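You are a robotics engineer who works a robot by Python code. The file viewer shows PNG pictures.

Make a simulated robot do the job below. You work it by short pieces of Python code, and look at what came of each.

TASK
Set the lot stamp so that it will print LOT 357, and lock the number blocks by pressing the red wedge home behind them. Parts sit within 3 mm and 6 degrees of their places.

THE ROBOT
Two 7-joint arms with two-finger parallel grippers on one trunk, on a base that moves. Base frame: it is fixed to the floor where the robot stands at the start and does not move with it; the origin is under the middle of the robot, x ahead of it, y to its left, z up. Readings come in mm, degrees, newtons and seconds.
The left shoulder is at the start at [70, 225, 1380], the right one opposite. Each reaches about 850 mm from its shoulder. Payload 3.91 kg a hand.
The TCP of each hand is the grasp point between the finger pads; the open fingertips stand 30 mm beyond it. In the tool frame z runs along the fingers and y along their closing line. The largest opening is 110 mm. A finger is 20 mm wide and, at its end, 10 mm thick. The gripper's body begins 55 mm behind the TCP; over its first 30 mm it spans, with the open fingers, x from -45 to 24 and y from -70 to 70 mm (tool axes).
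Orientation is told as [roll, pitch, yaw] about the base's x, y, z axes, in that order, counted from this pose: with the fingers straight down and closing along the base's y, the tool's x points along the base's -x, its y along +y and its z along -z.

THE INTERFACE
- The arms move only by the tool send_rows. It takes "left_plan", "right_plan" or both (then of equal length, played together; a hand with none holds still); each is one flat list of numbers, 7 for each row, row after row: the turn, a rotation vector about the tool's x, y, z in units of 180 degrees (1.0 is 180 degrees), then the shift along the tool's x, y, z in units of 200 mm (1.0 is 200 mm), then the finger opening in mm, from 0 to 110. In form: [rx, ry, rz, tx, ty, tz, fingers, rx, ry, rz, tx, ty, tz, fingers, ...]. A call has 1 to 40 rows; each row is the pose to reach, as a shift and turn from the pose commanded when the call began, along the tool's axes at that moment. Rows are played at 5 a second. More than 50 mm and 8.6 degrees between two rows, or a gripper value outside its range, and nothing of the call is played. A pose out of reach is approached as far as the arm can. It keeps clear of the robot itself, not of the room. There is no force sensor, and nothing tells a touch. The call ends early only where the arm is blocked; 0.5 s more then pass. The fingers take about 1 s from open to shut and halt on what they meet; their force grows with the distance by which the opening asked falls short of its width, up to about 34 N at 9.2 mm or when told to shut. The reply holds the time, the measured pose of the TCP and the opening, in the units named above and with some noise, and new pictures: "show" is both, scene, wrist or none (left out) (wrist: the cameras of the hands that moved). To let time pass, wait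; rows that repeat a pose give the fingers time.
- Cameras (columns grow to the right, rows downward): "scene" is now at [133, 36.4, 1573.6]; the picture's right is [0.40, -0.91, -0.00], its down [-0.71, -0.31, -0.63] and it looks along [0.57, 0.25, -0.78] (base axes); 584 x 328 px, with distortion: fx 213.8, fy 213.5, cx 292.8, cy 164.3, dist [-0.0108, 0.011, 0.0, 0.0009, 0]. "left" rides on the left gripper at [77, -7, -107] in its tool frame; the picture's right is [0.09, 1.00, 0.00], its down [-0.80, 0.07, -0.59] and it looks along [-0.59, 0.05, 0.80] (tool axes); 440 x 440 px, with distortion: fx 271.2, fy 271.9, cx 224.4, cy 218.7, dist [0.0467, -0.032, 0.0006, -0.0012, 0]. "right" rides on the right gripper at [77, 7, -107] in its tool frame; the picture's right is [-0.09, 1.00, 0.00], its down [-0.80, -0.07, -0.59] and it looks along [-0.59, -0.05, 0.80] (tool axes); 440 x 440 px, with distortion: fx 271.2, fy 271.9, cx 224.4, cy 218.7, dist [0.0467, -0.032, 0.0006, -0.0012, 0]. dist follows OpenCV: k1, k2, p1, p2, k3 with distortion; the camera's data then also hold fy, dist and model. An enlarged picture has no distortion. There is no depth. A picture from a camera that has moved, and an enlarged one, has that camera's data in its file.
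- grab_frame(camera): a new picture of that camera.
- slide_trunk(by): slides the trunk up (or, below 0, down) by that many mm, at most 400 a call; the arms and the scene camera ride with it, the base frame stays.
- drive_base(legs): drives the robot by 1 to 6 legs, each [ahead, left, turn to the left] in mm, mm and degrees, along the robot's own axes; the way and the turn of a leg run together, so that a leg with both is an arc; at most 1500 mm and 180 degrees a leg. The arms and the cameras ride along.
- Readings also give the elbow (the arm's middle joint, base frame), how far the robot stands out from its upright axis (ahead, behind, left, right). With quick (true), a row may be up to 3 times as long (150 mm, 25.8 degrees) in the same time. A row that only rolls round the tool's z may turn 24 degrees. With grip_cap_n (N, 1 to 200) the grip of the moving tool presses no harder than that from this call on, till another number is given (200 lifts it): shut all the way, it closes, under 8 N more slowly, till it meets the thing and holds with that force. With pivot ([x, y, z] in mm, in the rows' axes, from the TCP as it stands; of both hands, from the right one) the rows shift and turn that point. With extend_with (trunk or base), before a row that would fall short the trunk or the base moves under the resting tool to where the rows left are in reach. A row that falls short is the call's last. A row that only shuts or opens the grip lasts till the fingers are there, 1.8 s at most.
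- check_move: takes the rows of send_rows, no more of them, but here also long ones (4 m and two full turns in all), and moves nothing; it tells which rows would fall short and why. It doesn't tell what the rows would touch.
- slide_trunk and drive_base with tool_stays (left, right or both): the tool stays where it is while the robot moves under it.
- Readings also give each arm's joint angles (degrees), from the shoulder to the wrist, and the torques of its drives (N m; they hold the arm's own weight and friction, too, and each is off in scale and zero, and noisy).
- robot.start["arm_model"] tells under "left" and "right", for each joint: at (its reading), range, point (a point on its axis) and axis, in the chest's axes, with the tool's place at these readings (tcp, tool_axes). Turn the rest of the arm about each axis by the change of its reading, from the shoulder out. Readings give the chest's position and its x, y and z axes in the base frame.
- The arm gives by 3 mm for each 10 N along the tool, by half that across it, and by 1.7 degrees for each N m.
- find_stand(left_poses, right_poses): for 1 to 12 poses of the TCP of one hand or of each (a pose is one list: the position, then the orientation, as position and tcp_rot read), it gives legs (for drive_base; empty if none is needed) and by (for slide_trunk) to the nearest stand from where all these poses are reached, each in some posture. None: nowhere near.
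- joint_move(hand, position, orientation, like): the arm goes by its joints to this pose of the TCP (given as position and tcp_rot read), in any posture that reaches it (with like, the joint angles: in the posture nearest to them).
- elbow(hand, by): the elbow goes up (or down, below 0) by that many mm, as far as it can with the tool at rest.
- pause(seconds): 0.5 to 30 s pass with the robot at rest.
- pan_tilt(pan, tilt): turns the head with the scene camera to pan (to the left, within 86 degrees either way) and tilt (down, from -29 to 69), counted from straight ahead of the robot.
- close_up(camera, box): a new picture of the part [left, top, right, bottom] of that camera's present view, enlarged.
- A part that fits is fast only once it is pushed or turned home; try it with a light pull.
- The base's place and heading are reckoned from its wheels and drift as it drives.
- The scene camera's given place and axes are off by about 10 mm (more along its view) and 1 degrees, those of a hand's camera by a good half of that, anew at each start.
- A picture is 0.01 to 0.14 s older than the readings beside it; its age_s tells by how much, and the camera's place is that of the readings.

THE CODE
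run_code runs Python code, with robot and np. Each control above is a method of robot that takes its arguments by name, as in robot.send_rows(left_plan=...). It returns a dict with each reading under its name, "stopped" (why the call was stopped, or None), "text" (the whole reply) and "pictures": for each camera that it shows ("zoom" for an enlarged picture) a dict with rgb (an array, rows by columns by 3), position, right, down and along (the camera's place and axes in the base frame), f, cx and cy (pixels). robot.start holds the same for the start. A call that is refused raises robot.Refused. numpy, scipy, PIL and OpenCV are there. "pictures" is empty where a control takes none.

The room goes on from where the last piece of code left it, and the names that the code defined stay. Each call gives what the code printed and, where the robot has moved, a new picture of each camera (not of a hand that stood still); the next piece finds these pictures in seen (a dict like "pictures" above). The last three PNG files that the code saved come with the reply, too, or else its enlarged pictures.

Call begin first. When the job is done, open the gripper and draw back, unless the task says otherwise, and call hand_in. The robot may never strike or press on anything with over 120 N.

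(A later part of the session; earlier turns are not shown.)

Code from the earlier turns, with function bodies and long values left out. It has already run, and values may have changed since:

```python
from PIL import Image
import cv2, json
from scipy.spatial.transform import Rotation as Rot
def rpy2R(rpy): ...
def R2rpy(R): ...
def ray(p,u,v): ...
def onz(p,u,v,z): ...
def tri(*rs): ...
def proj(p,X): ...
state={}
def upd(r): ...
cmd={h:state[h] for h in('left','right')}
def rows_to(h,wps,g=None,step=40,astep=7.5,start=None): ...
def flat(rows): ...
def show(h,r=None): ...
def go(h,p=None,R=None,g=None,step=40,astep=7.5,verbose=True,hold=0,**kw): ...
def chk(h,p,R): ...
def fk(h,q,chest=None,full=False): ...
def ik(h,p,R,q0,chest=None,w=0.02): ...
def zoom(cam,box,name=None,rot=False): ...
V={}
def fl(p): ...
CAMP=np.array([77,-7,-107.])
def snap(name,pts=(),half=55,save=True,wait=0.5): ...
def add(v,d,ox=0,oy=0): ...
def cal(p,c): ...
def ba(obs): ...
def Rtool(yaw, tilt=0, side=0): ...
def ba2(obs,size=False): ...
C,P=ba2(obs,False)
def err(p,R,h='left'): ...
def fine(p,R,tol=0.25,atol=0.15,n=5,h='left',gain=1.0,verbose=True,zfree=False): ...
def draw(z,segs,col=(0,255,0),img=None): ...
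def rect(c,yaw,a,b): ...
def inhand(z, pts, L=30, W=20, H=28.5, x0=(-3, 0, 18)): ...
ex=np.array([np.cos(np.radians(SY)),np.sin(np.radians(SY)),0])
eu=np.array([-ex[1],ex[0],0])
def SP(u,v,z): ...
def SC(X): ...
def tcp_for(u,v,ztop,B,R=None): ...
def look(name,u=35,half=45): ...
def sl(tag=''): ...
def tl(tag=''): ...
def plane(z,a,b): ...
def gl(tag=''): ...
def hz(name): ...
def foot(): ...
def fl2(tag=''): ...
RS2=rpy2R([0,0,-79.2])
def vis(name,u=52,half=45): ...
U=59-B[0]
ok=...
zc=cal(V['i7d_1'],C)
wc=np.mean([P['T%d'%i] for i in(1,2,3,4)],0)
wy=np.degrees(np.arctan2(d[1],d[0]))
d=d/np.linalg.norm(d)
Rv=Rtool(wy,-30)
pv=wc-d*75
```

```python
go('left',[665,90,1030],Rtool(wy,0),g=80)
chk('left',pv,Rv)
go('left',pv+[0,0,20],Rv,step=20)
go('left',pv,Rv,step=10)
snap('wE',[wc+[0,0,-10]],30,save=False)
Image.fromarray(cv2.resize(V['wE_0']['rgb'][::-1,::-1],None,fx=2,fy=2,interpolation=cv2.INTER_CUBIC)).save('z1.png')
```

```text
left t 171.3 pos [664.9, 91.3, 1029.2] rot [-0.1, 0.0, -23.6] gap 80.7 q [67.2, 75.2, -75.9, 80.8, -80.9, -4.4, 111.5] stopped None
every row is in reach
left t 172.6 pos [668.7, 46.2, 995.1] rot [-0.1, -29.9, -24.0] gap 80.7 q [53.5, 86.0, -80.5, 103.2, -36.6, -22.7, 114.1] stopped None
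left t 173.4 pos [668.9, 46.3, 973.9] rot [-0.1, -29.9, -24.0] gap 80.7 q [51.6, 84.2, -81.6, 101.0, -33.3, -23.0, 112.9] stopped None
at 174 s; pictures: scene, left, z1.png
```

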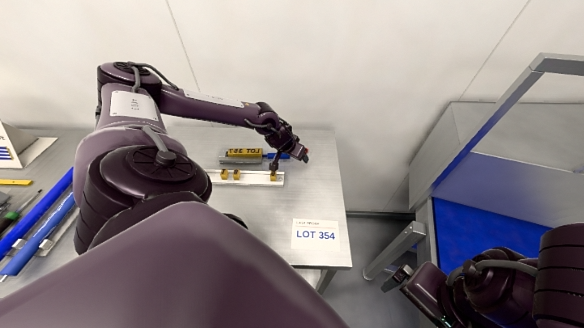

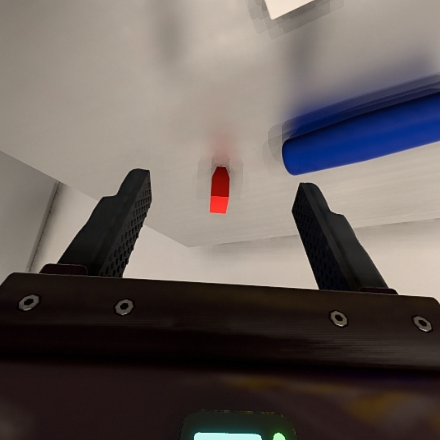

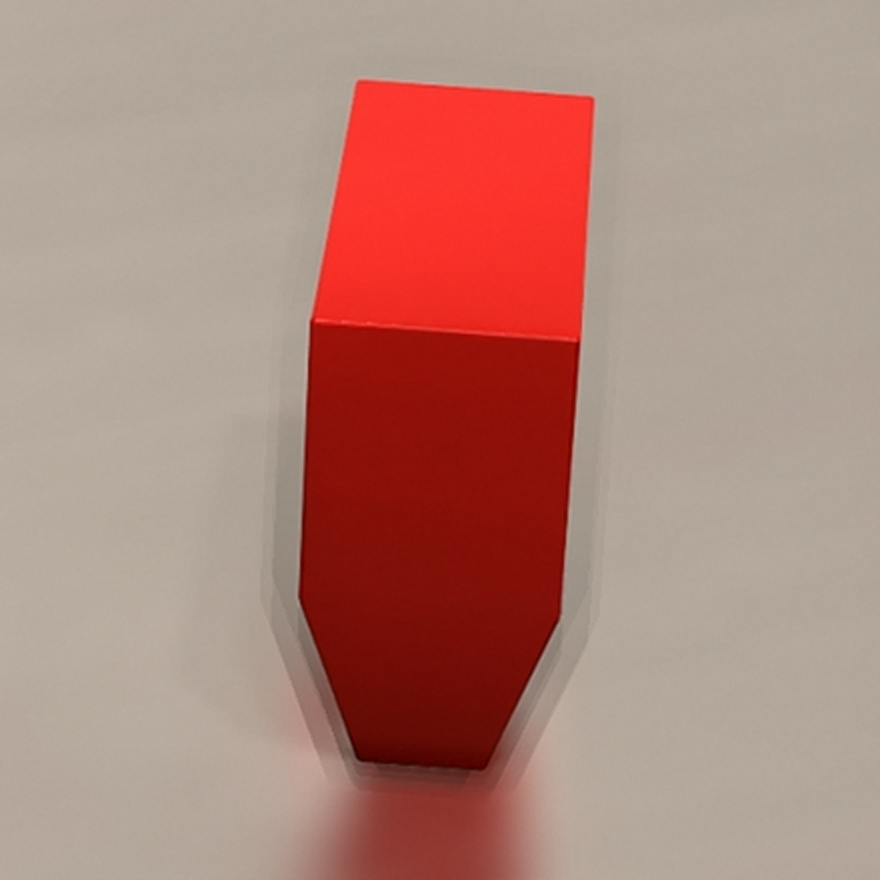

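```python
zc=cal(V['wE_0'],C);e0=(P['T1']+P['T4'])/2;n=np.array([-d[1],d[0],0])
for nm,uv in dict(TL=(312,319),TR=(579,340),SL=(299,600),SR=(560,615),BL=(358,762),BR=(487,769)).items():
    o,dd=ray(zc,439.5-uv[0]/2,439.5-uv[1]/2);X=o+dd*((e0-o)@d)/(dd@d);print(nm,round((X-e0)@n,2),X[2].round(2))
go('left',pv+[0,0,30],Rv,step=15,verbose=False)
RW=rpy2R([0,0,wy-90])
go('left',[720,25,1005],Rtool(wy,0),step=20,verbose=False)
gw=wc+RW[:,0]*3.5
go('left',[gw[0],gw[1],995],RW,g=48)
go('left',[gw[0],gw[1],968],RW,step=6)
snap('gw',[wc],45,save=False)
Image.fromarray(draw(V['gw_0'],rect(wc,wy,29.7,13.6))).save('z1.png')
```

```text
TL 6.49 928.47
TR -7.29 928.39
SL 6.59 911.51
SR -7.31 911.82
BL 3.04 901.54
BR -3.96 901.75
left t 179.6 pos [738.3, 18.6, 996.4] rot [-0.1, 0.1, -113.9] gap 48.4 q [82.3, 50.6, -102.4, 48.0, -72.8, 8.4, 15.9] stopped None
left t 181.1 pos [737.2, 19.0, 968.0] rot [-0.2, 0.1, -113.9] gap 48.4 q [78.8, 48.5, -102.6, 44.5, -69.7, 9.3, 15.3] stopped None
at 182 s; pictures: scene, left, z1.png
```

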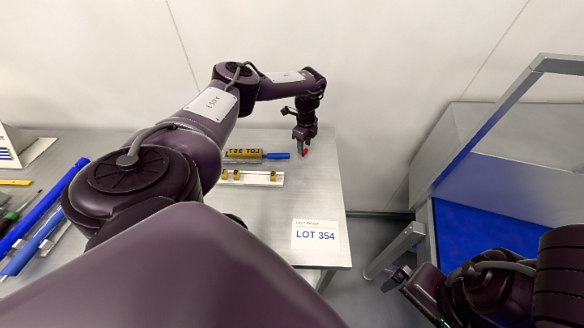

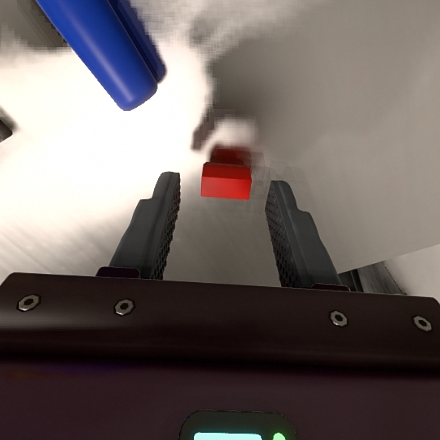

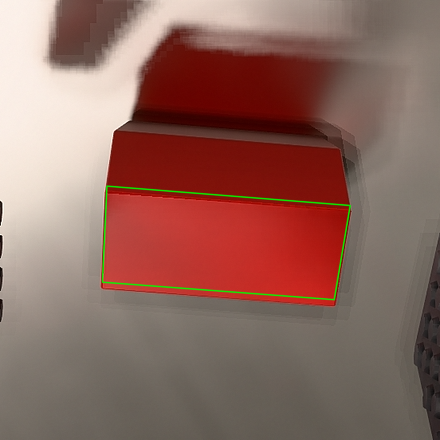

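```python
def wl(tag=''):
    p,R=state['left'];print(tag,'wedge in tool',(R.T@(wc-p)).round(2),'gap',state['last']['left_finger_gap'])
gw=wc+RW[:,0]*4+RW[:,1]*1.0
go('left',[gw[0],gw[1],955],RW,step=4,verbose=False);wl()
go('left',[gw[0],gw[1],944.5],RW,step=3,verbose=False);wl()
go('left',g=0,grip_cap_n=10,verbose=False);wl()
go('left',g=0,grip_cap_n=200,hold=1,verbose=False);wl()
go('left',cmd['left'][0]+[0,0,15],step=5,verbose=False);gl()
go('left',cmd['left'][0]+[0,0,55],step=15,verbose=False);gl()
a=hz('hwa')
Image.fromarray(a).save('z1.png')
```

```text
wedge in tool [-4.09 -0.77 25.71] gap 48.4
 wedge in tool [-2.92 -1.   19.22] gap 48.4
 wedge in tool [-3.24  0.05 19.01] gap 29.5
 wedge in tool [-5.25 -1.58 18.9 ] gap 28.7
 t 187.2 [739.7, 17.6, 959.5] [0.2, 0.1, -113.8] gap 28.7 [17.29, 2.41, 4.82, -1.25, -0.08, 0.07, -0.05]
 t 188.5 [739.6, 18.9, 1016.2] [0.1, 0.1, -113.8] gap 28.7 [17.53, 1.14, 5.42, -0.84, -0.11, 0.06, -0.08]
at 189 s; pictures: scene, left, z1.png
```

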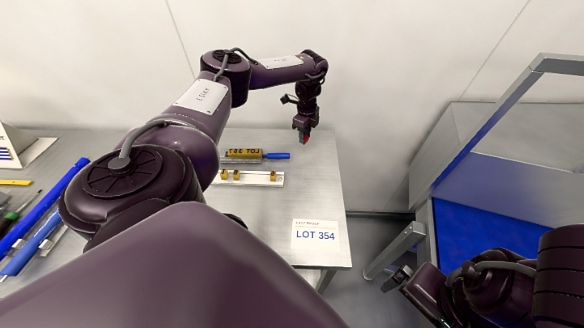

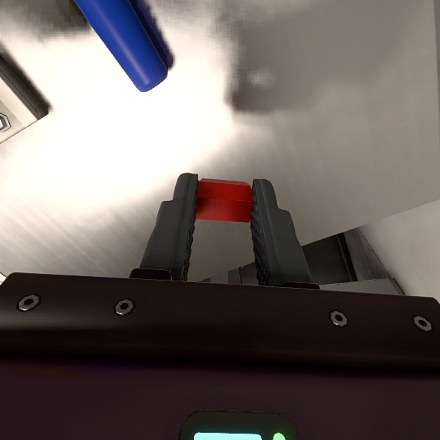

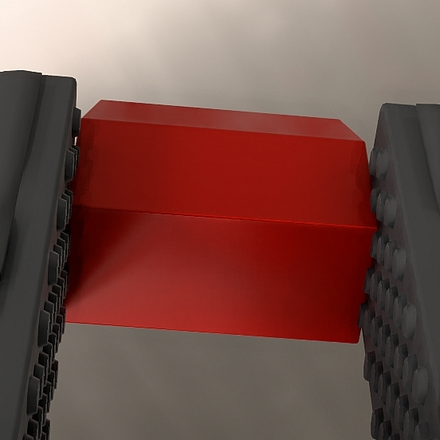

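```python
B=inhand(V['hwa_0'],[(70,206),(376,228),(358,343),(65,322),(80,119),(364,141)],L=29.7,W=13.8,H=17,x0=(-4,0,18))
def foot():
    p,R=state['left'];Q=Rot.from_rotvec(np.radians(B[3:6])).as_matrix()
    return SC(p+R@(B[:3]+Q@[0,0,27]))
U=68.7-B[0];print(U)
go('left',SP(U,0,1015),RS2,step=30,verbose=False);fl2()
b=hz('hwb')
go('left',SP(U,0,1000),RS2,step=6,verbose=False);fl2()
go('left',SP(U,0,992),RS2,step=3,verbose=False);fl2()
z=vis('iwa',u=80)
Image.fromarray(b).save('z2.png')
```

```text
inhand [-4.98  1.03 17.34 -0.01  0.15 -0.11  0.04] res [-1.1 -0.1  1.6  0.4 -0.9 -0.8 -0.1  0.2  1.4  0.5 -0.9 -0.1 -0.   0.2
 -0.1  0.  -0.7]
73.67690691045689
 t 192.2 foot [ 70.64   3.66 969.65] tcp [  75.47    2.63 1014.  ] cmd [  73.68    0.   1015.  ] [0.0, 0.1, -79.5] gap 28.7 [5.09, 3.42, 6.85, -0.93, -0.04, -0.09, -0.03]
 t 193.7 foot [ 68.95   2.82 955.24] tcp [ 73.7    1.79 999.6 ] cmd [  73.68    0.   1000.  ] [0.0, 0.2, -79.5] gap 28.7 [5.87, 4.95, 6.92, -0.82, -0.12, -0.11, -0.04]
 t 194.6 foot [ 68.88   2.6  948.44] tcp [ 73.64   1.57 992.8 ] cmd [ 73.68   0.   992.  ] [0.0, 0.2, -79.5] gap 28.7 [5.52, 4.62, 6.56, -0.98, 0.07, -0.05, -0.04]
vis t 195.1 foot [ 68.77   2.68 948.64] tcp [ 73.52   1.65 993.  ] cmd [ 73.68   0.   992.  ] [0.0, 0.2, -79.5] gap 28.7 [6.02, 4.83, 6.51, -1.07, -0.02, -0.03, -0.05]
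at 195 s; pictures: scene, left, z1.png, z2.png
```

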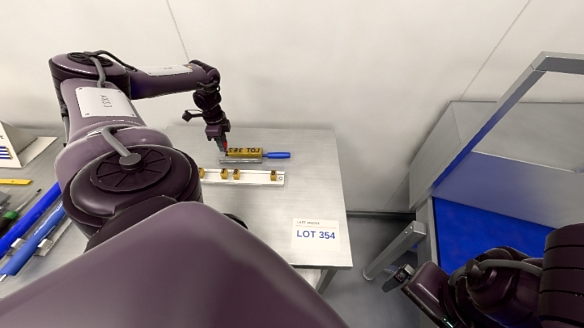

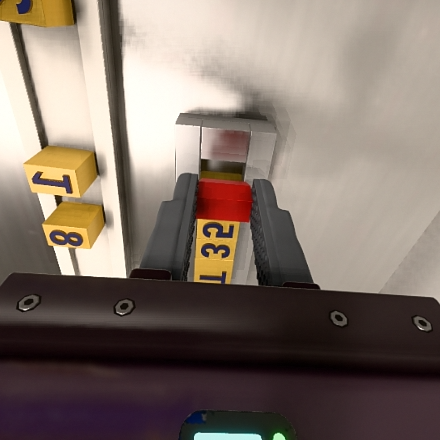

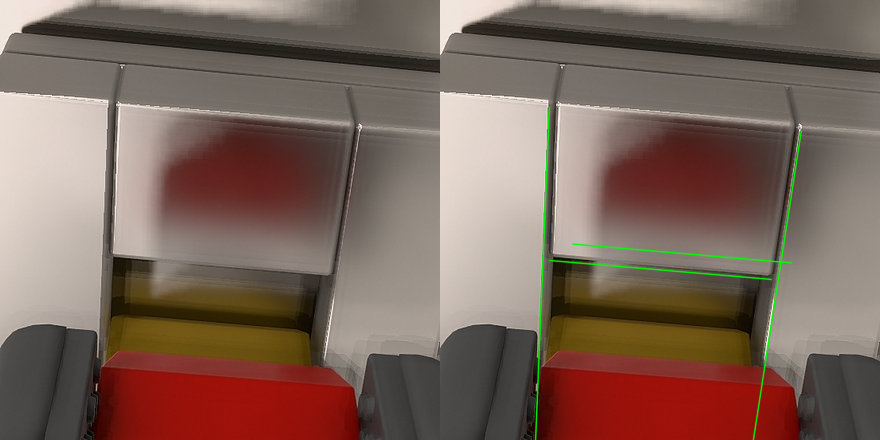

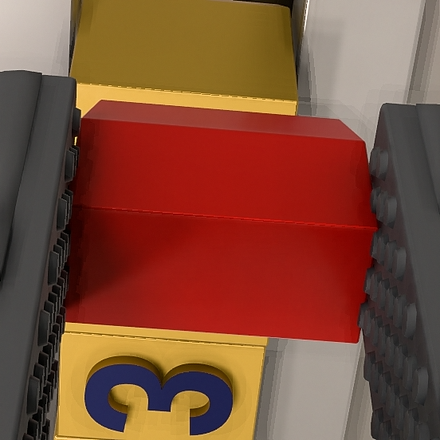

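```python
U=74.4;vv=-1.8
ok=True
for zz in (986,981,976,972,968,965):
    go('left',SP(U,vv,zz),RS2,step=1.5,verbose=False);fl2()
    vv=float(np.clip(vv-0.35*foot()[1],-3.5,1))
    if state['left'][0][2]-zz>3.0 or state['last']['left_finger_gap']<27: ok=False;break
print(ok,vv)
z=vis('iwb',u=75)
zoom('scene',[205,125,275,170],'z2.png')
```

```text
t 196.4 foot [ 68.69  -0.57 941.35] tcp [ 73.52  -1.6  985.7 ] cmd [ 74.4  -1.8 986. ] [0.0, 0.1, -79.5] gap 28.7 [5.19, 5.44, 6.3, -0.86, 0.08, -0.1, -0.01]
 t 197.4 foot [ 69.39   0.45 938.04] tcp [ 74.14  -0.57 982.4 ] cmd [ 74.4  -1.6 981. ] [0.0, 0.2, -79.6] gap 28.7 [5.21, 4.76, 6.22, -1.21, 0.08, 0.01, -0.01]
 t 198.4 foot [ 69.95  -1.47 932.54] tcp [ 74.7  -2.5 976.9] cmd [ 74.4   -1.76 976.  ] [0.0, 0.2, -79.5] gap 28.7 [5.17, 4.7, 6.09, -0.99, 0.1, 0.03, -0.01]
 t 199.2 foot [ 69.26   1.34 928.46] tcp [ 74.09   0.23 972.8 ] cmd [ 74.4   -1.24 972.  ] [0.1, 0.1, -79.5] gap 28.7 [5.33, 5.34, 6.15, -1.11, 0.03, -0.09, 0.01]
 t 200.3 foot [ 70.68  -1.03 923.94] tcp [ 75.43  -2.06 968.3 ] cmd [ 74.4   -1.71 968.  ] [0.0, 0.2, -79.5] gap 28.7 [5.36, 6.09, 6.13, -1.18, 0.1, -0.11, 0.01]
 t 201.0 foot [ 69.85   0.25 921.95] tcp [ 74.68  -0.77 966.3 ] cmd [ 74.4   -1.35 965.  ] [0.0, 0.1, -79.6] gap 28.7 [5.43, 5.5, 5.84, -1.68, -0.03, -0.18, 0.0]
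True -1.439408557274765
vis t 201.5 foot [ 69.84   0.35 921.95] tcp [ 74.67  -0.67 966.3 ] cmd [ 74.4   -1.35 965.  ] [0.0, 0.1, -79.5] gap 28.7 [5.81, 6.43, 5.97, -1.61, -0.06, -0.12, -0.04]
at 202 s; pictures: scene, left, z1.png, z2.png
```

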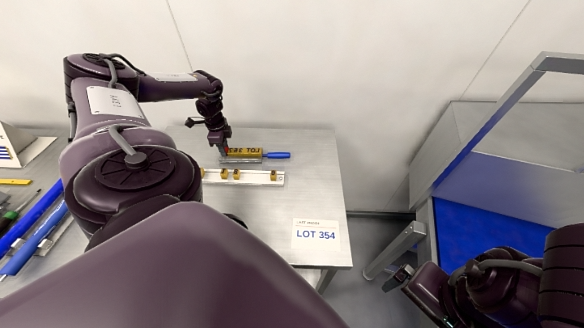

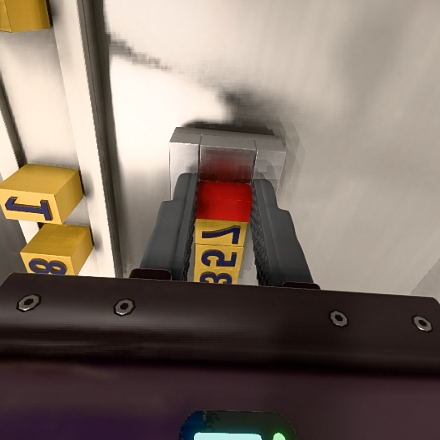

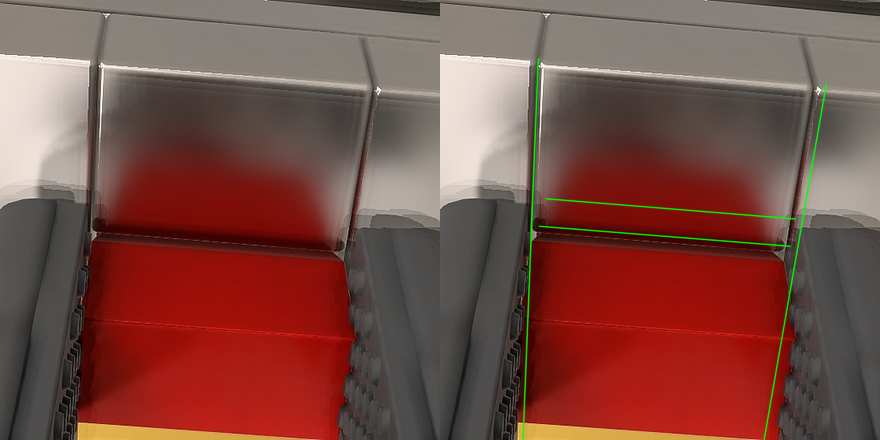

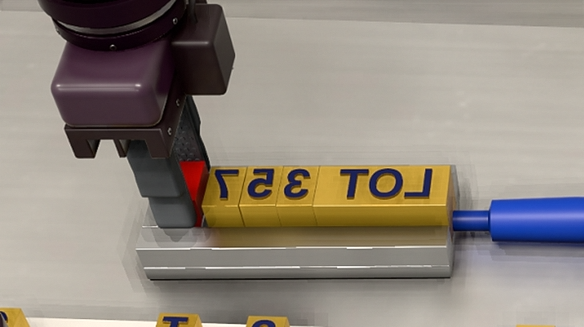

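```python
for zz in (962,960,958,956.5):
    go('left',SP(73.8,-1.5,zz),RS2,step=1.0,verbose=False);fl2()
    if state['left'][0][2]-zz>3.5 or state['last']['left_finger_gap']<27: break
z=vis('iwc',u=72)
zoom('scene',[205,125,275,170],'z2.png')
```

```text
t 202.5 foot [ 68.1   -0.61 918.56] tcp [ 72.93  -1.71 962.9 ] cmd [ 73.8  -1.5 962. ] [0.1, 0.1, -79.5] gap 28.7 [4.91, 5.77, 5.38, -1.32, -0.25, -0.08, -0.01]
 t 203.2 foot [ 68.76   0.34 917.46] tcp [ 73.67  -0.76 961.8 ] cmd [ 73.8  -1.5 960. ] [0.1, 0.0, -79.6] gap 28.7 [4.24, 6.16, 4.71, -1.9, -0.52, -0.15, 0.0]
 t 203.7 foot [ 69.19   0.21 915.16] tcp [ 74.1   -0.88 959.5 ] cmd [ 73.8  -1.5 958. ] [0.1, 0.0, -79.6] gap 28.7 [4.0, 6.42, 4.44, -2.02, -0.58, -0.17, 0.01]
 t 204.2 foot [ 68.79  -0.36 912.86] tcp [ 73.7   -1.47 957.2 ] cmd [ 73.8  -1.5 956.5] [0.1, 0.0, -79.5] gap 28.7 [3.9, 6.46, 4.48, -1.94, -0.69, -0.28, -0.04]
vis t 204.7 foot [ 68.79  -0.36 912.86] tcp [ 73.7   -1.47 957.2 ] cmd [ 73.8  -1.5 956.5] [0.1, 0.0, -79.5] gap 28.7 [4.17, 6.85, 4.41, -1.88, -0.7, -0.24, -0.03]
at 205 s; pictures: scene, left, z1.png, z2.png
```

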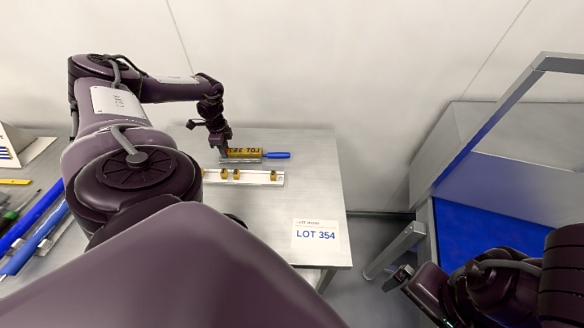

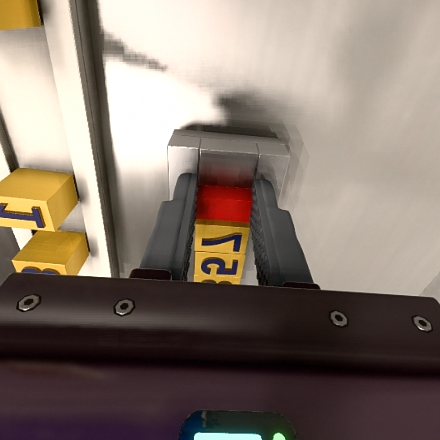

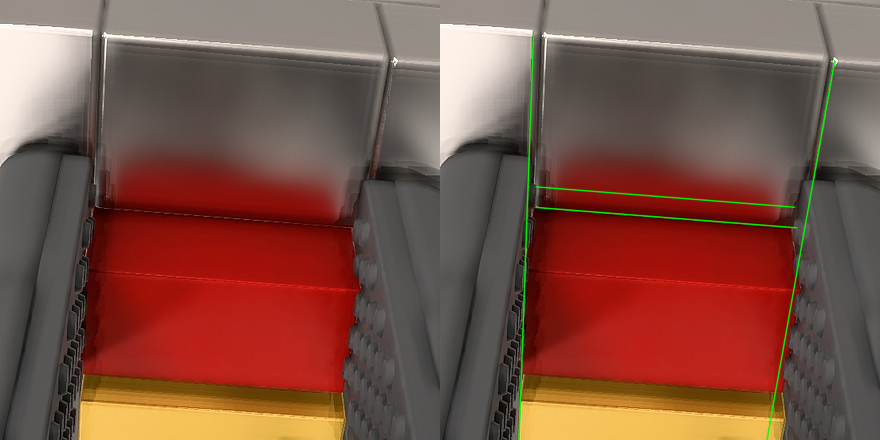

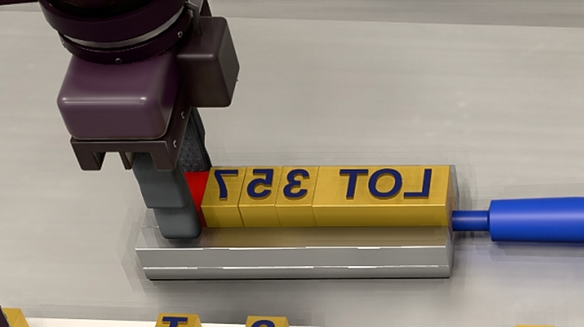

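```python
go('left',g=45,verbose=False);tl()
go('left',SP(74,-0.5,990),RS2,step=6,verbose=False);tl()
snap('pw0',[SP(66,0,938)],42,save=False)
a=zoom('scene',[212,138,252,168])['rgb']
Image.fromarray(V['pw0_0']['rgb']).save('z1.png');Image.fromarray(a).save('z2.png')
```

```text
t 205.5 tcp [ 73.9   -2.55 958.8 ] rot [  0.1   0.1 -79.5] cmd [ 73.8  -1.5 956.5] gap 44.5 [5.42, 5.77, 5.28, -1.75, 0.19, -0.3, -0.04]
 t 207.2 tcp [ 73.84  -0.63 989.8 ] rot [  0.    0.  -79.5] cmd [ 74.   -0.5 990. ] gap 44.9 [6.0, 5.51, 6.66, -0.83, -0.05, -0.09, -0.04]
at 208 s; pictures: scene, left, z1.png, z2.png
```

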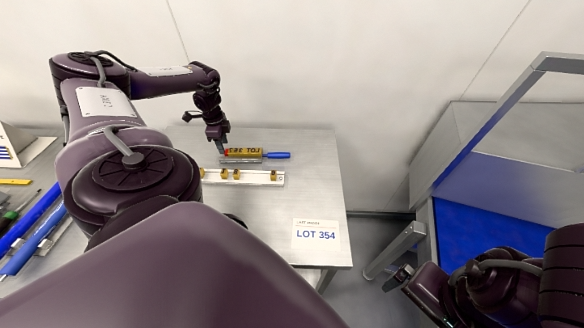

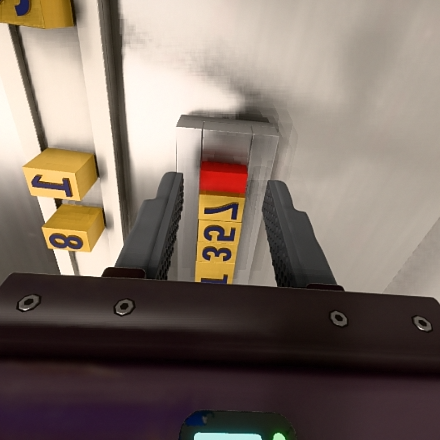

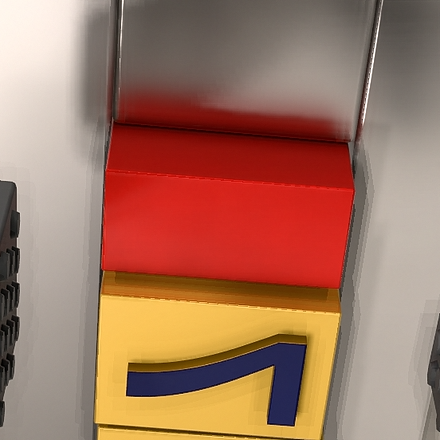

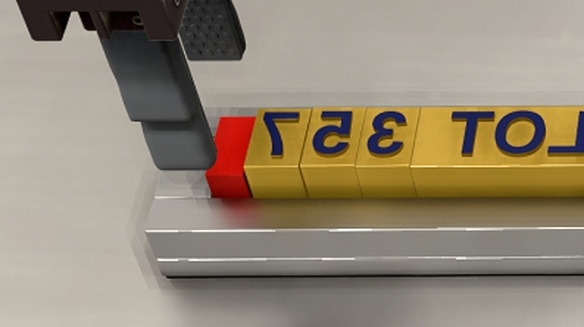

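```python
go('left',g=0,verbose=False)
go('left',SP(74.2,-0.5,978),RS2,step=3,verbose=False);tl()
for zz in (973,970,967,964,961,958):
    go('left',SP(74.2,-0.5,zz),RS2,step=1.5,verbose=False);tl()
a=zoom('scene',[212,138,252,168],'z2.png')
```

```text
t 210.3 tcp [ 74.39   0.8  980.1 ] rot [  0.3  -0.1 -79.7] cmd [ 74.2  -0.5 978. ] gap 0.3 [5.24, 5.92, 6.07, -0.95, 0.09, -0.11, 0.0]
 t 211.3 tcp [ 73.57  -0.78 974.5 ] rot [  0.3  -0.1 -79.7] cmd [ 74.2  -0.5 973. ] gap 0.3 [5.43, 5.7, 6.26, -1.46, 0.06, 0.0, -0.02]
 t 211.9 tcp [ 72.82   0.51 971.1 ] rot [  0.3  -0.1 -79.6] cmd [ 74.2  -0.5 970. ] gap 0.3 [5.45, 5.85, 6.2, -1.02, 0.08, -0.05, -0.01]
 t 212.6 tcp [ 74.29   0.78 970.4 ] rot [  0.4  -0.1 -79.4] cmd [ 74.2  -0.5 967. ] gap 0.3 [3.72, 4.57, 4.63, -0.95, -0.18, 0.21, -0.07]
 t 213.2 tcp [ 74.51   0.72 970.4 ] rot [  0.4  -0.2 -79.4] cmd [ 74.2  -0.5 964. ] gap 0.3 [2.65, 3.28, 3.08, -0.23, 0.06, 0.22, -0.02]
 t 213.8 tcp [ 74.61   0.74 970.3 ] rot [  0.5  -0.2 -79.5] cmd [ 74.2  -0.5 961. ] gap 0.3 [1.3, 1.76, 1.58, 0.53, 0.21, 0.34, 0.03]
 t 214.4 tcp [ 74.8    0.78 970.3 ] rot [  0.5  -0.2 -79.5] cmd [ 74.2  -0.5 958. ] gap 0.3 [-0.08, 0.72, 0.59, 1.89, 0.17, 0.47, 0.12]
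at 214 s; pictures: scene, left, z2.png
```

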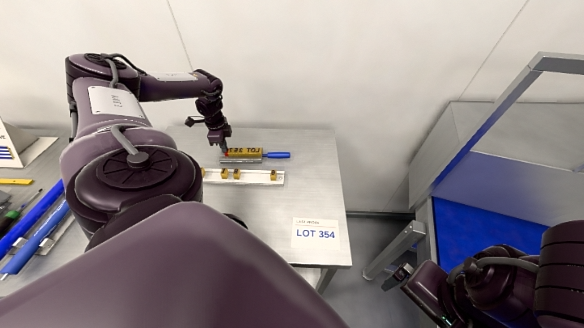

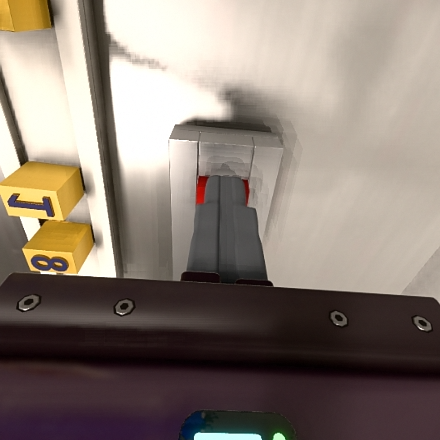

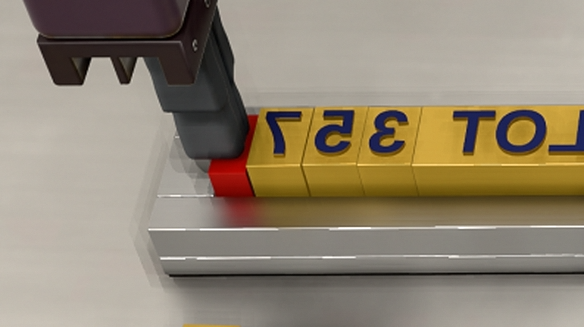

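```python
def jac(q):
    P0,_=fk('left',q);J=[]
    for i in range(7):
        dq=np.array(q,float);dq[i]+=0.01;P1,R1=fk('left',dq)
        J.append(((P1+R1[:,2]*30)-(P0+_[:,2]*30))/np.radians(0.01)/1000)
    return np.array(J)
tau0=np.array([5.45,5.85,6.2,-1.02,0.08,-0.05,-0.01])
def force(tau0):
    r=state['last'];J=jac(r['left_joint angles']);dt=np.array(r['left_joint torques'])-tau0
    F=np.linalg.lstsq(J,dt,rcond=None)[0];return F.round(1),(J@F-dt).round(2)
print(force(tau0))
```

```text
(array([  0.3,  -2.1, -27.7]), array([ 0.09,  0.07, -0.09,  0.12,  0.07, -0.09, -0.13]))
at 214 s; pictures: none, as the robot has not moved
```

```python
for zz in (955,952,949):
    go('left',SP(74.2,-0.5,zz),RS2,step=1.5,verbose=False);tl();print(force(tau0)[0])
upd(robot.pause(seconds=0.7));tl()
go('left',SP(74.2,-0.5,972),RS2,step=4,verbose=False);tl()
go('left',SP(74,-0.5,990),RS2,step=6,verbose=False)
go('left',g=45,verbose=False);tl()
snap('pw1',[SP(66,0,938)],42,save=False)
a=zoom('scene',[212,138,252,168],'z2.png')
Image.fromarray(np.hstack([V['pw0_0']['rgb'],V['pw1_0']['rgb']])).save('z1.png')
```

```text
t 215.0 tcp [ 72.9  -0.5 970.1] rot [  0.8  -0.1 -79.6] cmd [ 74.2  -0.5 955. ] gap 0.3 [-1.95, -1.22, -1.29, 2.38, -0.13, 0.86, 0.12]
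[  0.4  -2.6 -36.9]
 t 215.6 tcp [ 72.9  -0.5 970.1] rot [  0.8  -0.2 -79.5] cmd [ 74.2  -0.5 952. ] gap 0.3 [-2.33, -1.29, -1.93, 2.34, 0.0, 0.6, -0.01]
[  1.1  -2.  -39.4]
 t 216.1 tcp [ 72.9  -0.5 970.1] rot [  0.8  -0.3 -79.3] cmd [ 74.2  -0.5 949. ] gap 0.3 [-3.68, -3.22, -3.32, 3.5, 0.13, 0.87, 0.06]
[  1.4  -3.2 -47.5]
 t 216.8 tcp [ 72.9  -0.5 970.1] rot [  0.8  -0.3 -79.2] cmd [ 74.2  -0.5 949. ] gap 0.3 [-2.74, -2.68, -2.86, 3.78, 0.16, 0.79, 0.01]
 t 219.2 tcp [ 75.96  -0.53 972.  ] rot [  0.3  -0.1 -79.5] cmd [ 74.2  -0.5 972. ] gap 0.3 [5.26, 5.64, 6.01, -1.61, 0.08, 0.07, -0.08]
 t 221.3 tcp [ 75.37  -0.64 990.  ] rot [  0.2  -0.1 -79.6] cmd [ 74.   -0.5 990. ] gap 45.0 [5.23, 5.23, 6.4, -1.25, 0.01, -0.03, -0.04]
at 222 s; pictures: scene, left, z2.png, z1.png
```

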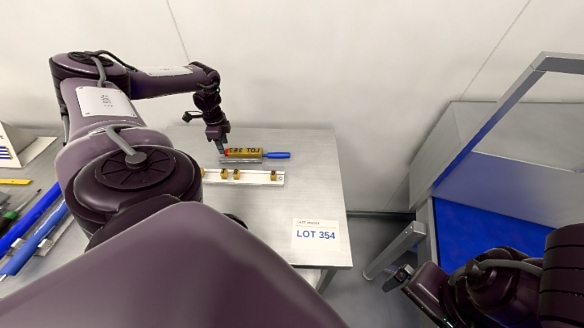

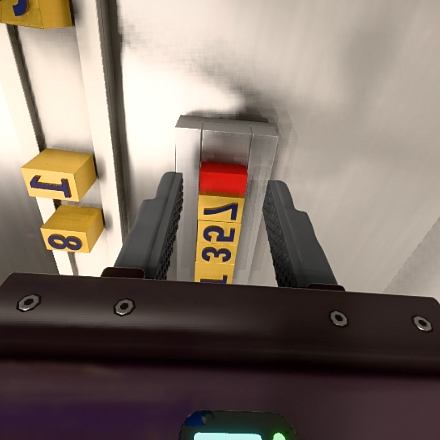

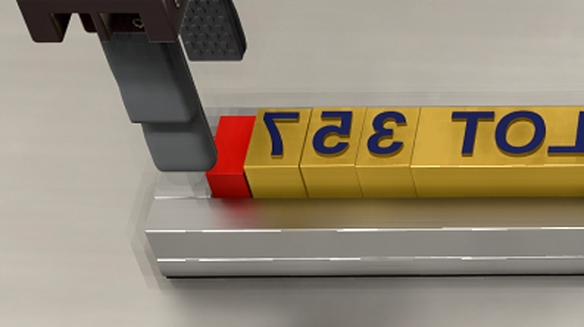

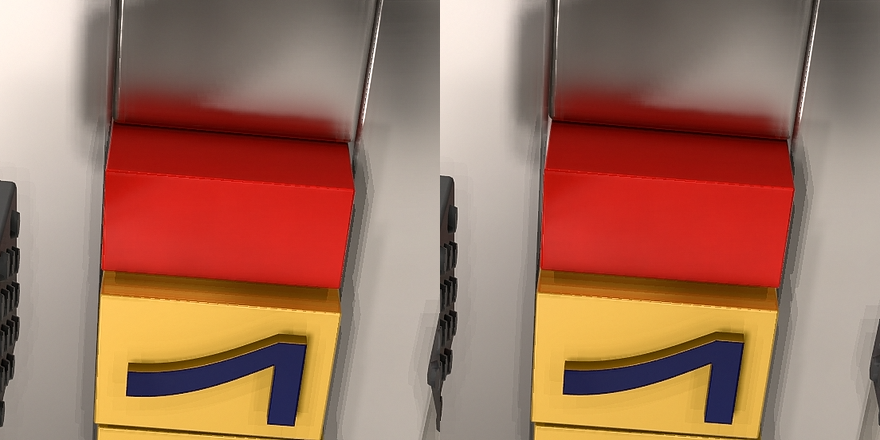

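```python
go('left',SP(74.2,-1.0,960),RS2,step=5,verbose=False);tl()
go('left',g=0,grip_cap_n=2,verbose=False);tl()
for i in range(3):
    if state['last']['left_finger_gap']<31: break
    upd(robot.pause(seconds=1));tl()
t0=np.array(state['last']['left_joint torques'])
go('left',SP(74.2,-1.0,967),RS2,step=1.2,verbose=False);tl();print(force(t0)[0])
a=zoom('scene',[212,138,252,168])['rgb']
snap('pull',[SP(66,0,938)],42,save=False)
Image.fromarray(a).save('z2.png');Image.fromarray(V['pull_0']['rgb']).save('z1.png')
```

```text
t 224.2 tcp [ 75.39  -0.74 961.1 ] rot [  0.2  -0.1 -79.5] cmd [ 74.2  -1.  960. ] gap 45.0 [6.13, 7.08, 6.07, -1.26, -0.08, -0.05, -0.01]
 t 228.5 tcp [ 74.1   -0.37 961.3 ] rot [  0.3   0.  -79.5] cmd [ 74.2  -1.  960. ] gap 29.5 [5.38, 6.92, 5.53, -1.16, -0.42, 0.07, -0.05]
 t 230.1 tcp [ 74.92  -0.42 968.6 ] rot [  0.2   0.  -79.5] cmd [ 74.2  -1.  967. ] gap 29.7 [6.05, 7.04, 6.29, -1.3, -0.04, -0.05, -0.01]
[ 1.1 -0.1  1.5]
at 231 s; pictures: scene, left, z2.png, z1.png
```

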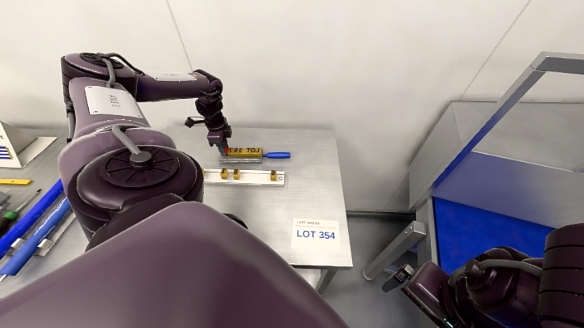

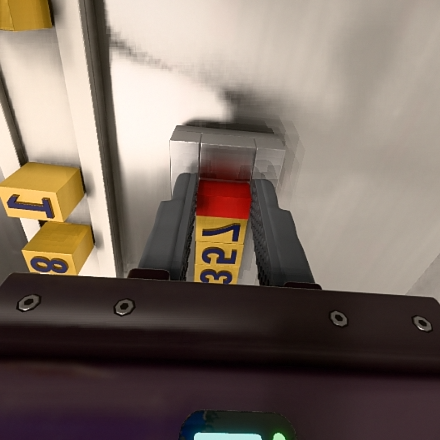

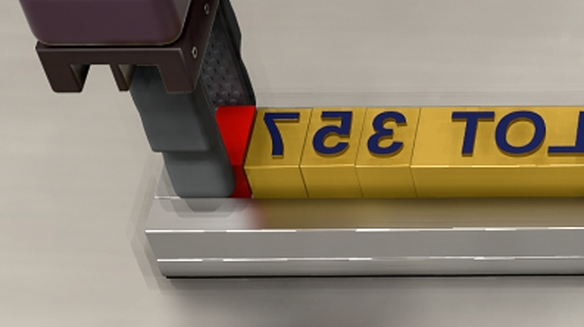

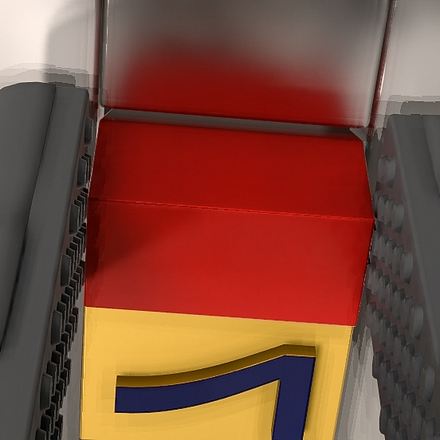

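```python
J=jac(state['last']['left_joint angles'])
for tt in ([4.91,5.77,5.38,-1.32,-0.25,-0.08,0],[4.24,6.16,4.71,-1.9,-0.52,-0.15,0],[4.0,6.42,4.44,-2.02,-0.58,-0.17,0],[3.9,6.46,4.48,-1.94,-0.69,-0.28,0]):
    F=np.linalg.lstsq(J,np.array(tt)-[5.4,5.7,6.05,-1.3,0.03,-0.1,0],rcond=None)[0];print('insertion force u,v,z',round(F@eu,1),round(F@ex,1),round(F[2],1))
go('left',SP(74.2,-1.0,964),RS2,step=1.0,verbose=False);tl()
a=zoom('scene',[212,138,252,168])['rgb']
go('left',g=45,verbose=False,grip_cap_n=200);tl()
snap('rel',[SP(66,0,938)],42,save=False,wait=1)
b=zoom('scene',[212,138,252,168])['rgb']
Image.fromarray(np.vstack([a,b])).save('z2.png');Image.fromarray(V['rel_0']['rgb']).save('z1.png')
```

```text
insertion force u,v,z 0.5 -0.6 -1.1
insertion force u,v,z 1.7 -0.5 -2.3
insertion force u,v,z 2.2 -0.7 -2.5
insertion force u,v,z 2.3 -0.9 -2.3
 t 231.5 tcp [ 74.71  -0.36 965.5 ] rot [  0.3   0.  -79.6] cmd [ 74.2  -1.  964. ] gap 29.7 [5.26, 7.37, 5.84, -1.17, 0.04, -0.05, -0.01]
 t 232.3 tcp [ 74.73   0.05 965.1 ] rot [  0.2   0.  -79.6] cmd [ 74.2  -1.  964. ] gap 44.8 [6.0, 7.42, 6.03, -1.31, 0.02, -0.01, -0.03]
at 233 s; pictures: scene, left, z2.png, z1.png
```

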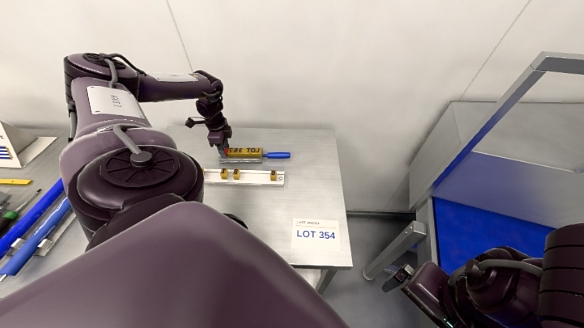

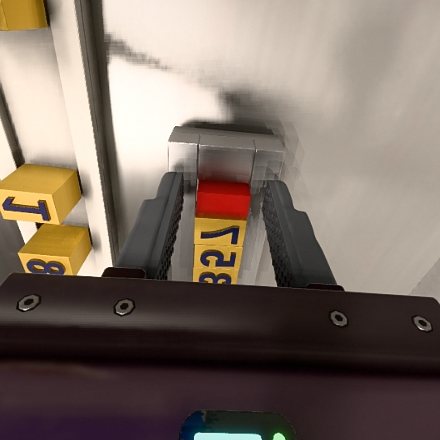

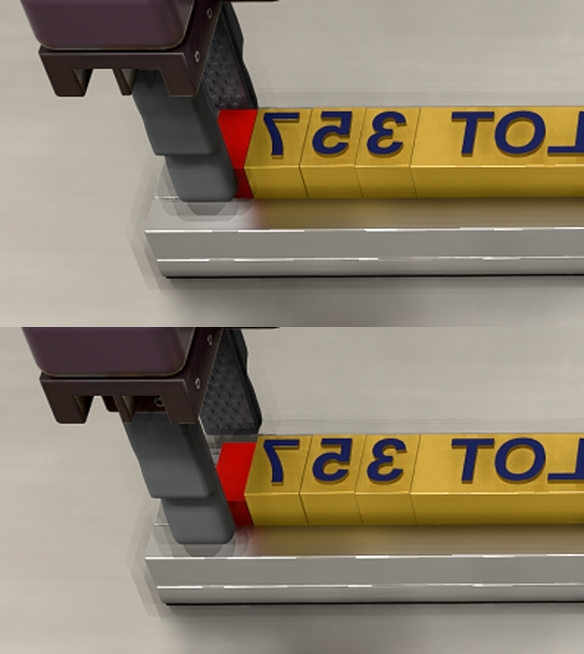

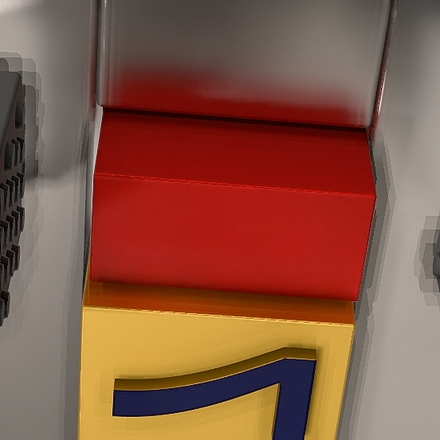

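```python
Bp=inhand(V['pull_0'],[(86,198),(376,219),(356,326),(84,306),(102,119),(365,139)],L=29.7,W=13.8,H=17,x0=(-5,0,21))
print('wedge top while pulled',SC(V['pull_0']['tcp'][0]+V['pull_0']['tcp'][1]@Bp[:3]).round(2))
go('left',SP(74,-0.5,1000),RS2,step=8,verbose=False)
go('left',SP(15,0,1005),Rtool(-79.4,15),g=80,step=20,verbose=False)
snap('top1',[SP(66,0,938),SP(30,0,942)],[38,50])
go('left',SP(60,-25,1000),Rtool(-10,-25)@np.eye(3),step=20,verbose=False) if False else None
```

```text
inhand [-5.11 -0.19 21.45 -0.89  0.26 -0.64 -0.22] res [ 0.8 -0.6 -1.   0.4  1.1  0.2  0.1  0.2 -1.  -0.5 -0.1  0.2 -0.9  0.3
 -0.6 -0.2  0.5]
wedge top while pulled [ 69.86  -0.24 946.95]
at 237 s; pictures: scene, left, top1.png
```

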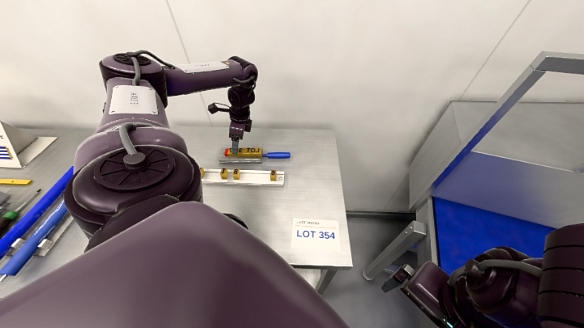

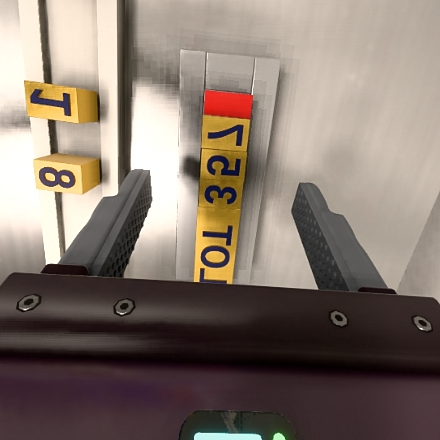

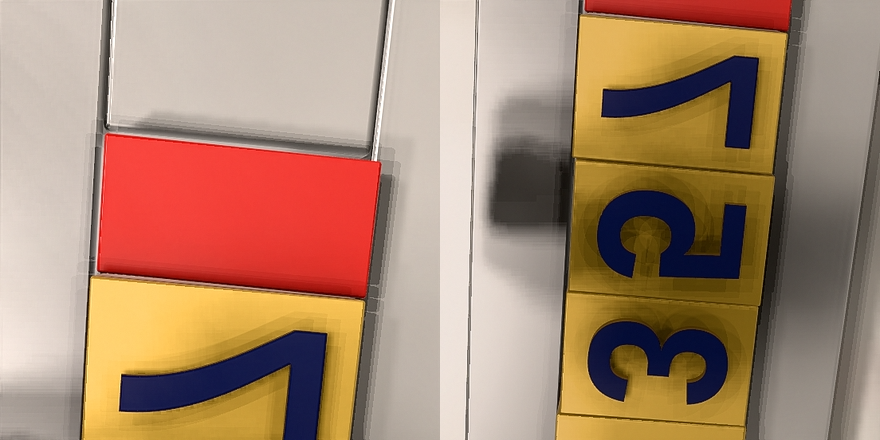

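```python
a=cal(V['pw0_0'],C);b=cal(V['top1_0'],C)
for nm,ua,ub in [('wNL',(104,169),(106,134)),('wNR',(354,189),(381,161)),('wFL',(103,269),(98,271)),('7L',(101,293),(91,276)),('7R',(339,313),(365,298))]:
    X,e=tri(ray(a,*ua),ray(b,*ub));print(nm,SC(X).round(2),np.round(e,2))
# wedge length from the in-hand view (nose 7 mm thick)
z=V['hwa_0'];zc=cal(z,C);p,Rt=z['tcp']
for uv in ((101,100),(340,119)):
    o,dd=ray(zc,*uv);o=Rt.T@(o-p);dd=Rt.T@dd;X=o+dd*((B[0]+3.5-o[0])/dd[0]);print('nose',(X-B[:3]).round(2))
for uv,zz in [((106,134),940),((381,161),940),((98,271),940),((365,298),940),((91,276),943),((107,127),927),((372,155),927)]: print(SC(onz(b,*uv,zz)).round(2))
b=cal(V['top1_1'],C)
for uv in [(140,14),(347,32),(134,157),(335,175),(127,290),(320,306),(120,413),(307,426)]: print(SC(onz(b,*uv,943)).round(2))
```

```text
wNL [ 76.2  -14.52 939.69] [0.6 0.6]
wNR [ 76.15  15.49 939.44] [0.51 0.51]
wFL [ 62.37 -14.34 939.53] [0.36 0.36]
7L [ 61.85 -14.56 944.42] [0.04 0.04]
7R [ 62.17  14.97 945.31] [0.27 0.27]
nose [  3.5  -13.33  28.09]
nose [ 3.5  13.63 28.04]
[ 76.17 -13.91 940.  ]
[ 76.14  15.94 940.  ]
[ 62.37 -13.96 940.  ]
[ 62.12  15.88 940.  ]
[ 61.83 -14.58 943.  ]
[ 77.73 -14.33 927.  ]
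[ 77.5  16.4 927. ]
[ 61.91 -14.57 943.  ]
[ 62.04  15.45 943.  ]
[ 41.84 -14.32 943.  ]
[ 41.69  16.08 943.  ]
[ 21.57 -14.28 943.  ]
[ 21.41  16.07 943.  ]
[  1.29 -14.33 943.  ]
[  1.35  16.19 943.  ]
at 237 s; pictures: none, as the robot has not moved
```

```python
def press(zmin=949,u=74.0):
    go('left',SP(u,-0.5,990),RS2,g=0,step=15,verbose=False,grip_cap_n=200)
    go('left',SP(u,-0.5,977),RS2,step=3,verbose=False)
    go('left',SP(u,-0.5,972),RS2,step=1.5,verbose=False);tl('before')
    t0=np.array(state['last']['left_joint torques'])
    for zz in np.r_[np.arange(966,zmin,-6),zmin]:
        go('left',SP(u,-0.5,zz),RS2,step=1.5,verbose=False);tl();F=force(t0)[0];print(F)
        if F[2]<-70: break
    upd(robot.pause(seconds=1.0))
    go('left',SP(u,-0.5,972),RS2,step=3,verbose=False)
    go('left',SP(u,-0.5,985),RS2,step=5,verbose=False)
go('left',SP(74,-0.5,1005),RS2,step=20,verbose=False)
press(944)
go('left',g=36,verbose=False)
snap('pw2',[SP(66,0,938)],42,save=False)
a=zoom('scene',[212,138,252,168])['rgb']
go('left',SP(74.2,-0.3,960.5),RS2,step=4,verbose=False);tl()
go('left',g=0,grip_cap_n=1,verbose=False);tl()
for i in range(5):
    if state['last']['left_finger_gap']<30.5: break
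    upd(robot.pause(seconds=1));tl()
snap('pull1a',[SP(66,0,938)],42,save=False)
go('left',SP(74.2,-0.3,965),RS2,step=1.0,verbose=False);tl()
snap('pull1b',[SP(66,0,938)],42,save=False)
b=zoom('scene',[212,138,252,168])['rgb']
Image.fromarray(np.vstack([a,b])).save('z2.png');Image.fromarray(np.hstack([V[k+'_0']['rgb'] for k in('pw2','pull1a','pull1b')])).save('z1.png')
```

```text
before t 242.0 tcp [ 73.87   0.3  972.4 ] rot [  0.   -0.1 -79.5] cmd [ 74.   -0.5 972. ] gap 0.0 [5.34, 7.23, 6.05, -1.62, 0.09, 0.04, 0.0]
 t 242.9 tcp [ 75.49   0.9  970.4 ] rot [  0.1  -0.1 -79.3] cmd [ 74.   -0.5 966. ] gap 0.0 [3.43, 4.99, 4.3, -0.39, -0.18, 0.21, 0.0]
[-0.8 -1.2 -8.6]
 t 243.9 tcp [ 75.61   0.82 970.3 ] rot [  0.2  -0.3 -79.3] cmd [ 74.   -0.5 960. ] gap 0.0 [0.68, 2.15, 1.02, 0.78, 0.13, 0.39, -0.05]
[ -0.   -1.4 -23.3]
 t 245.0 tcp [ 75.61   0.82 970.3 ] rot [  0.3  -0.3 -79.3] cmd [ 74.   -0.5 954. ] gap 0.0 [-1.55, -0.94, -0.97, 1.91, 0.59, 0.42, 0.02]
[  1.8  -2.2 -36.5]
 t 246.1 tcp [ 75.64   0.63 970.3 ] rot [  0.7  -0.3 -79.1] cmd [ 74.   -0.5 948. ] gap 0.0 [-4.35, -4.07, -4.04, 3.83, -0.01, 0.9, -0.01]
[ -0.2  -3.8 -48.5]
 t 246.8 tcp [ 75.66   0.53 970.2 ] rot [  0.8  -0.4 -79.1] cmd [ 74.   -0.5 944. ] gap 0.0 [-6.36, -6.14, -5.86, 4.67, 0.08, 0.93, 0.03]
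[  0.5  -3.8 -58.3]
 t 254.8 tcp [ 75.12   1.24 961.  ] rot [ -0.2  -0.1 -79.5] cmd [ 74.2  -0.3 960.5] gap 35.9 [5.66, 9.06, 5.83, -1.35, 0.07, -0.1, 0.0]
 t 257.4 tcp [ 74.42   0.09 960.4 ] rot [  0.    0.  -79.5] cmd [ 74.2  -0.3 960.5] gap 29.7 [5.97, 8.94, 6.19, -1.68, 0.54, -0.19, -0.02]
 t 259.1 tcp [ 75.05   0.52 965.2 ] rot [  0.2   0.  -79.5] cmd [ 74.2  -0.3 965. ] gap 29.7 [6.25, 9.04, 6.3, -1.16, -0.09, -0.09, -0.08]
at 260 s; pictures: scene, left, z2.png, z1.png
```

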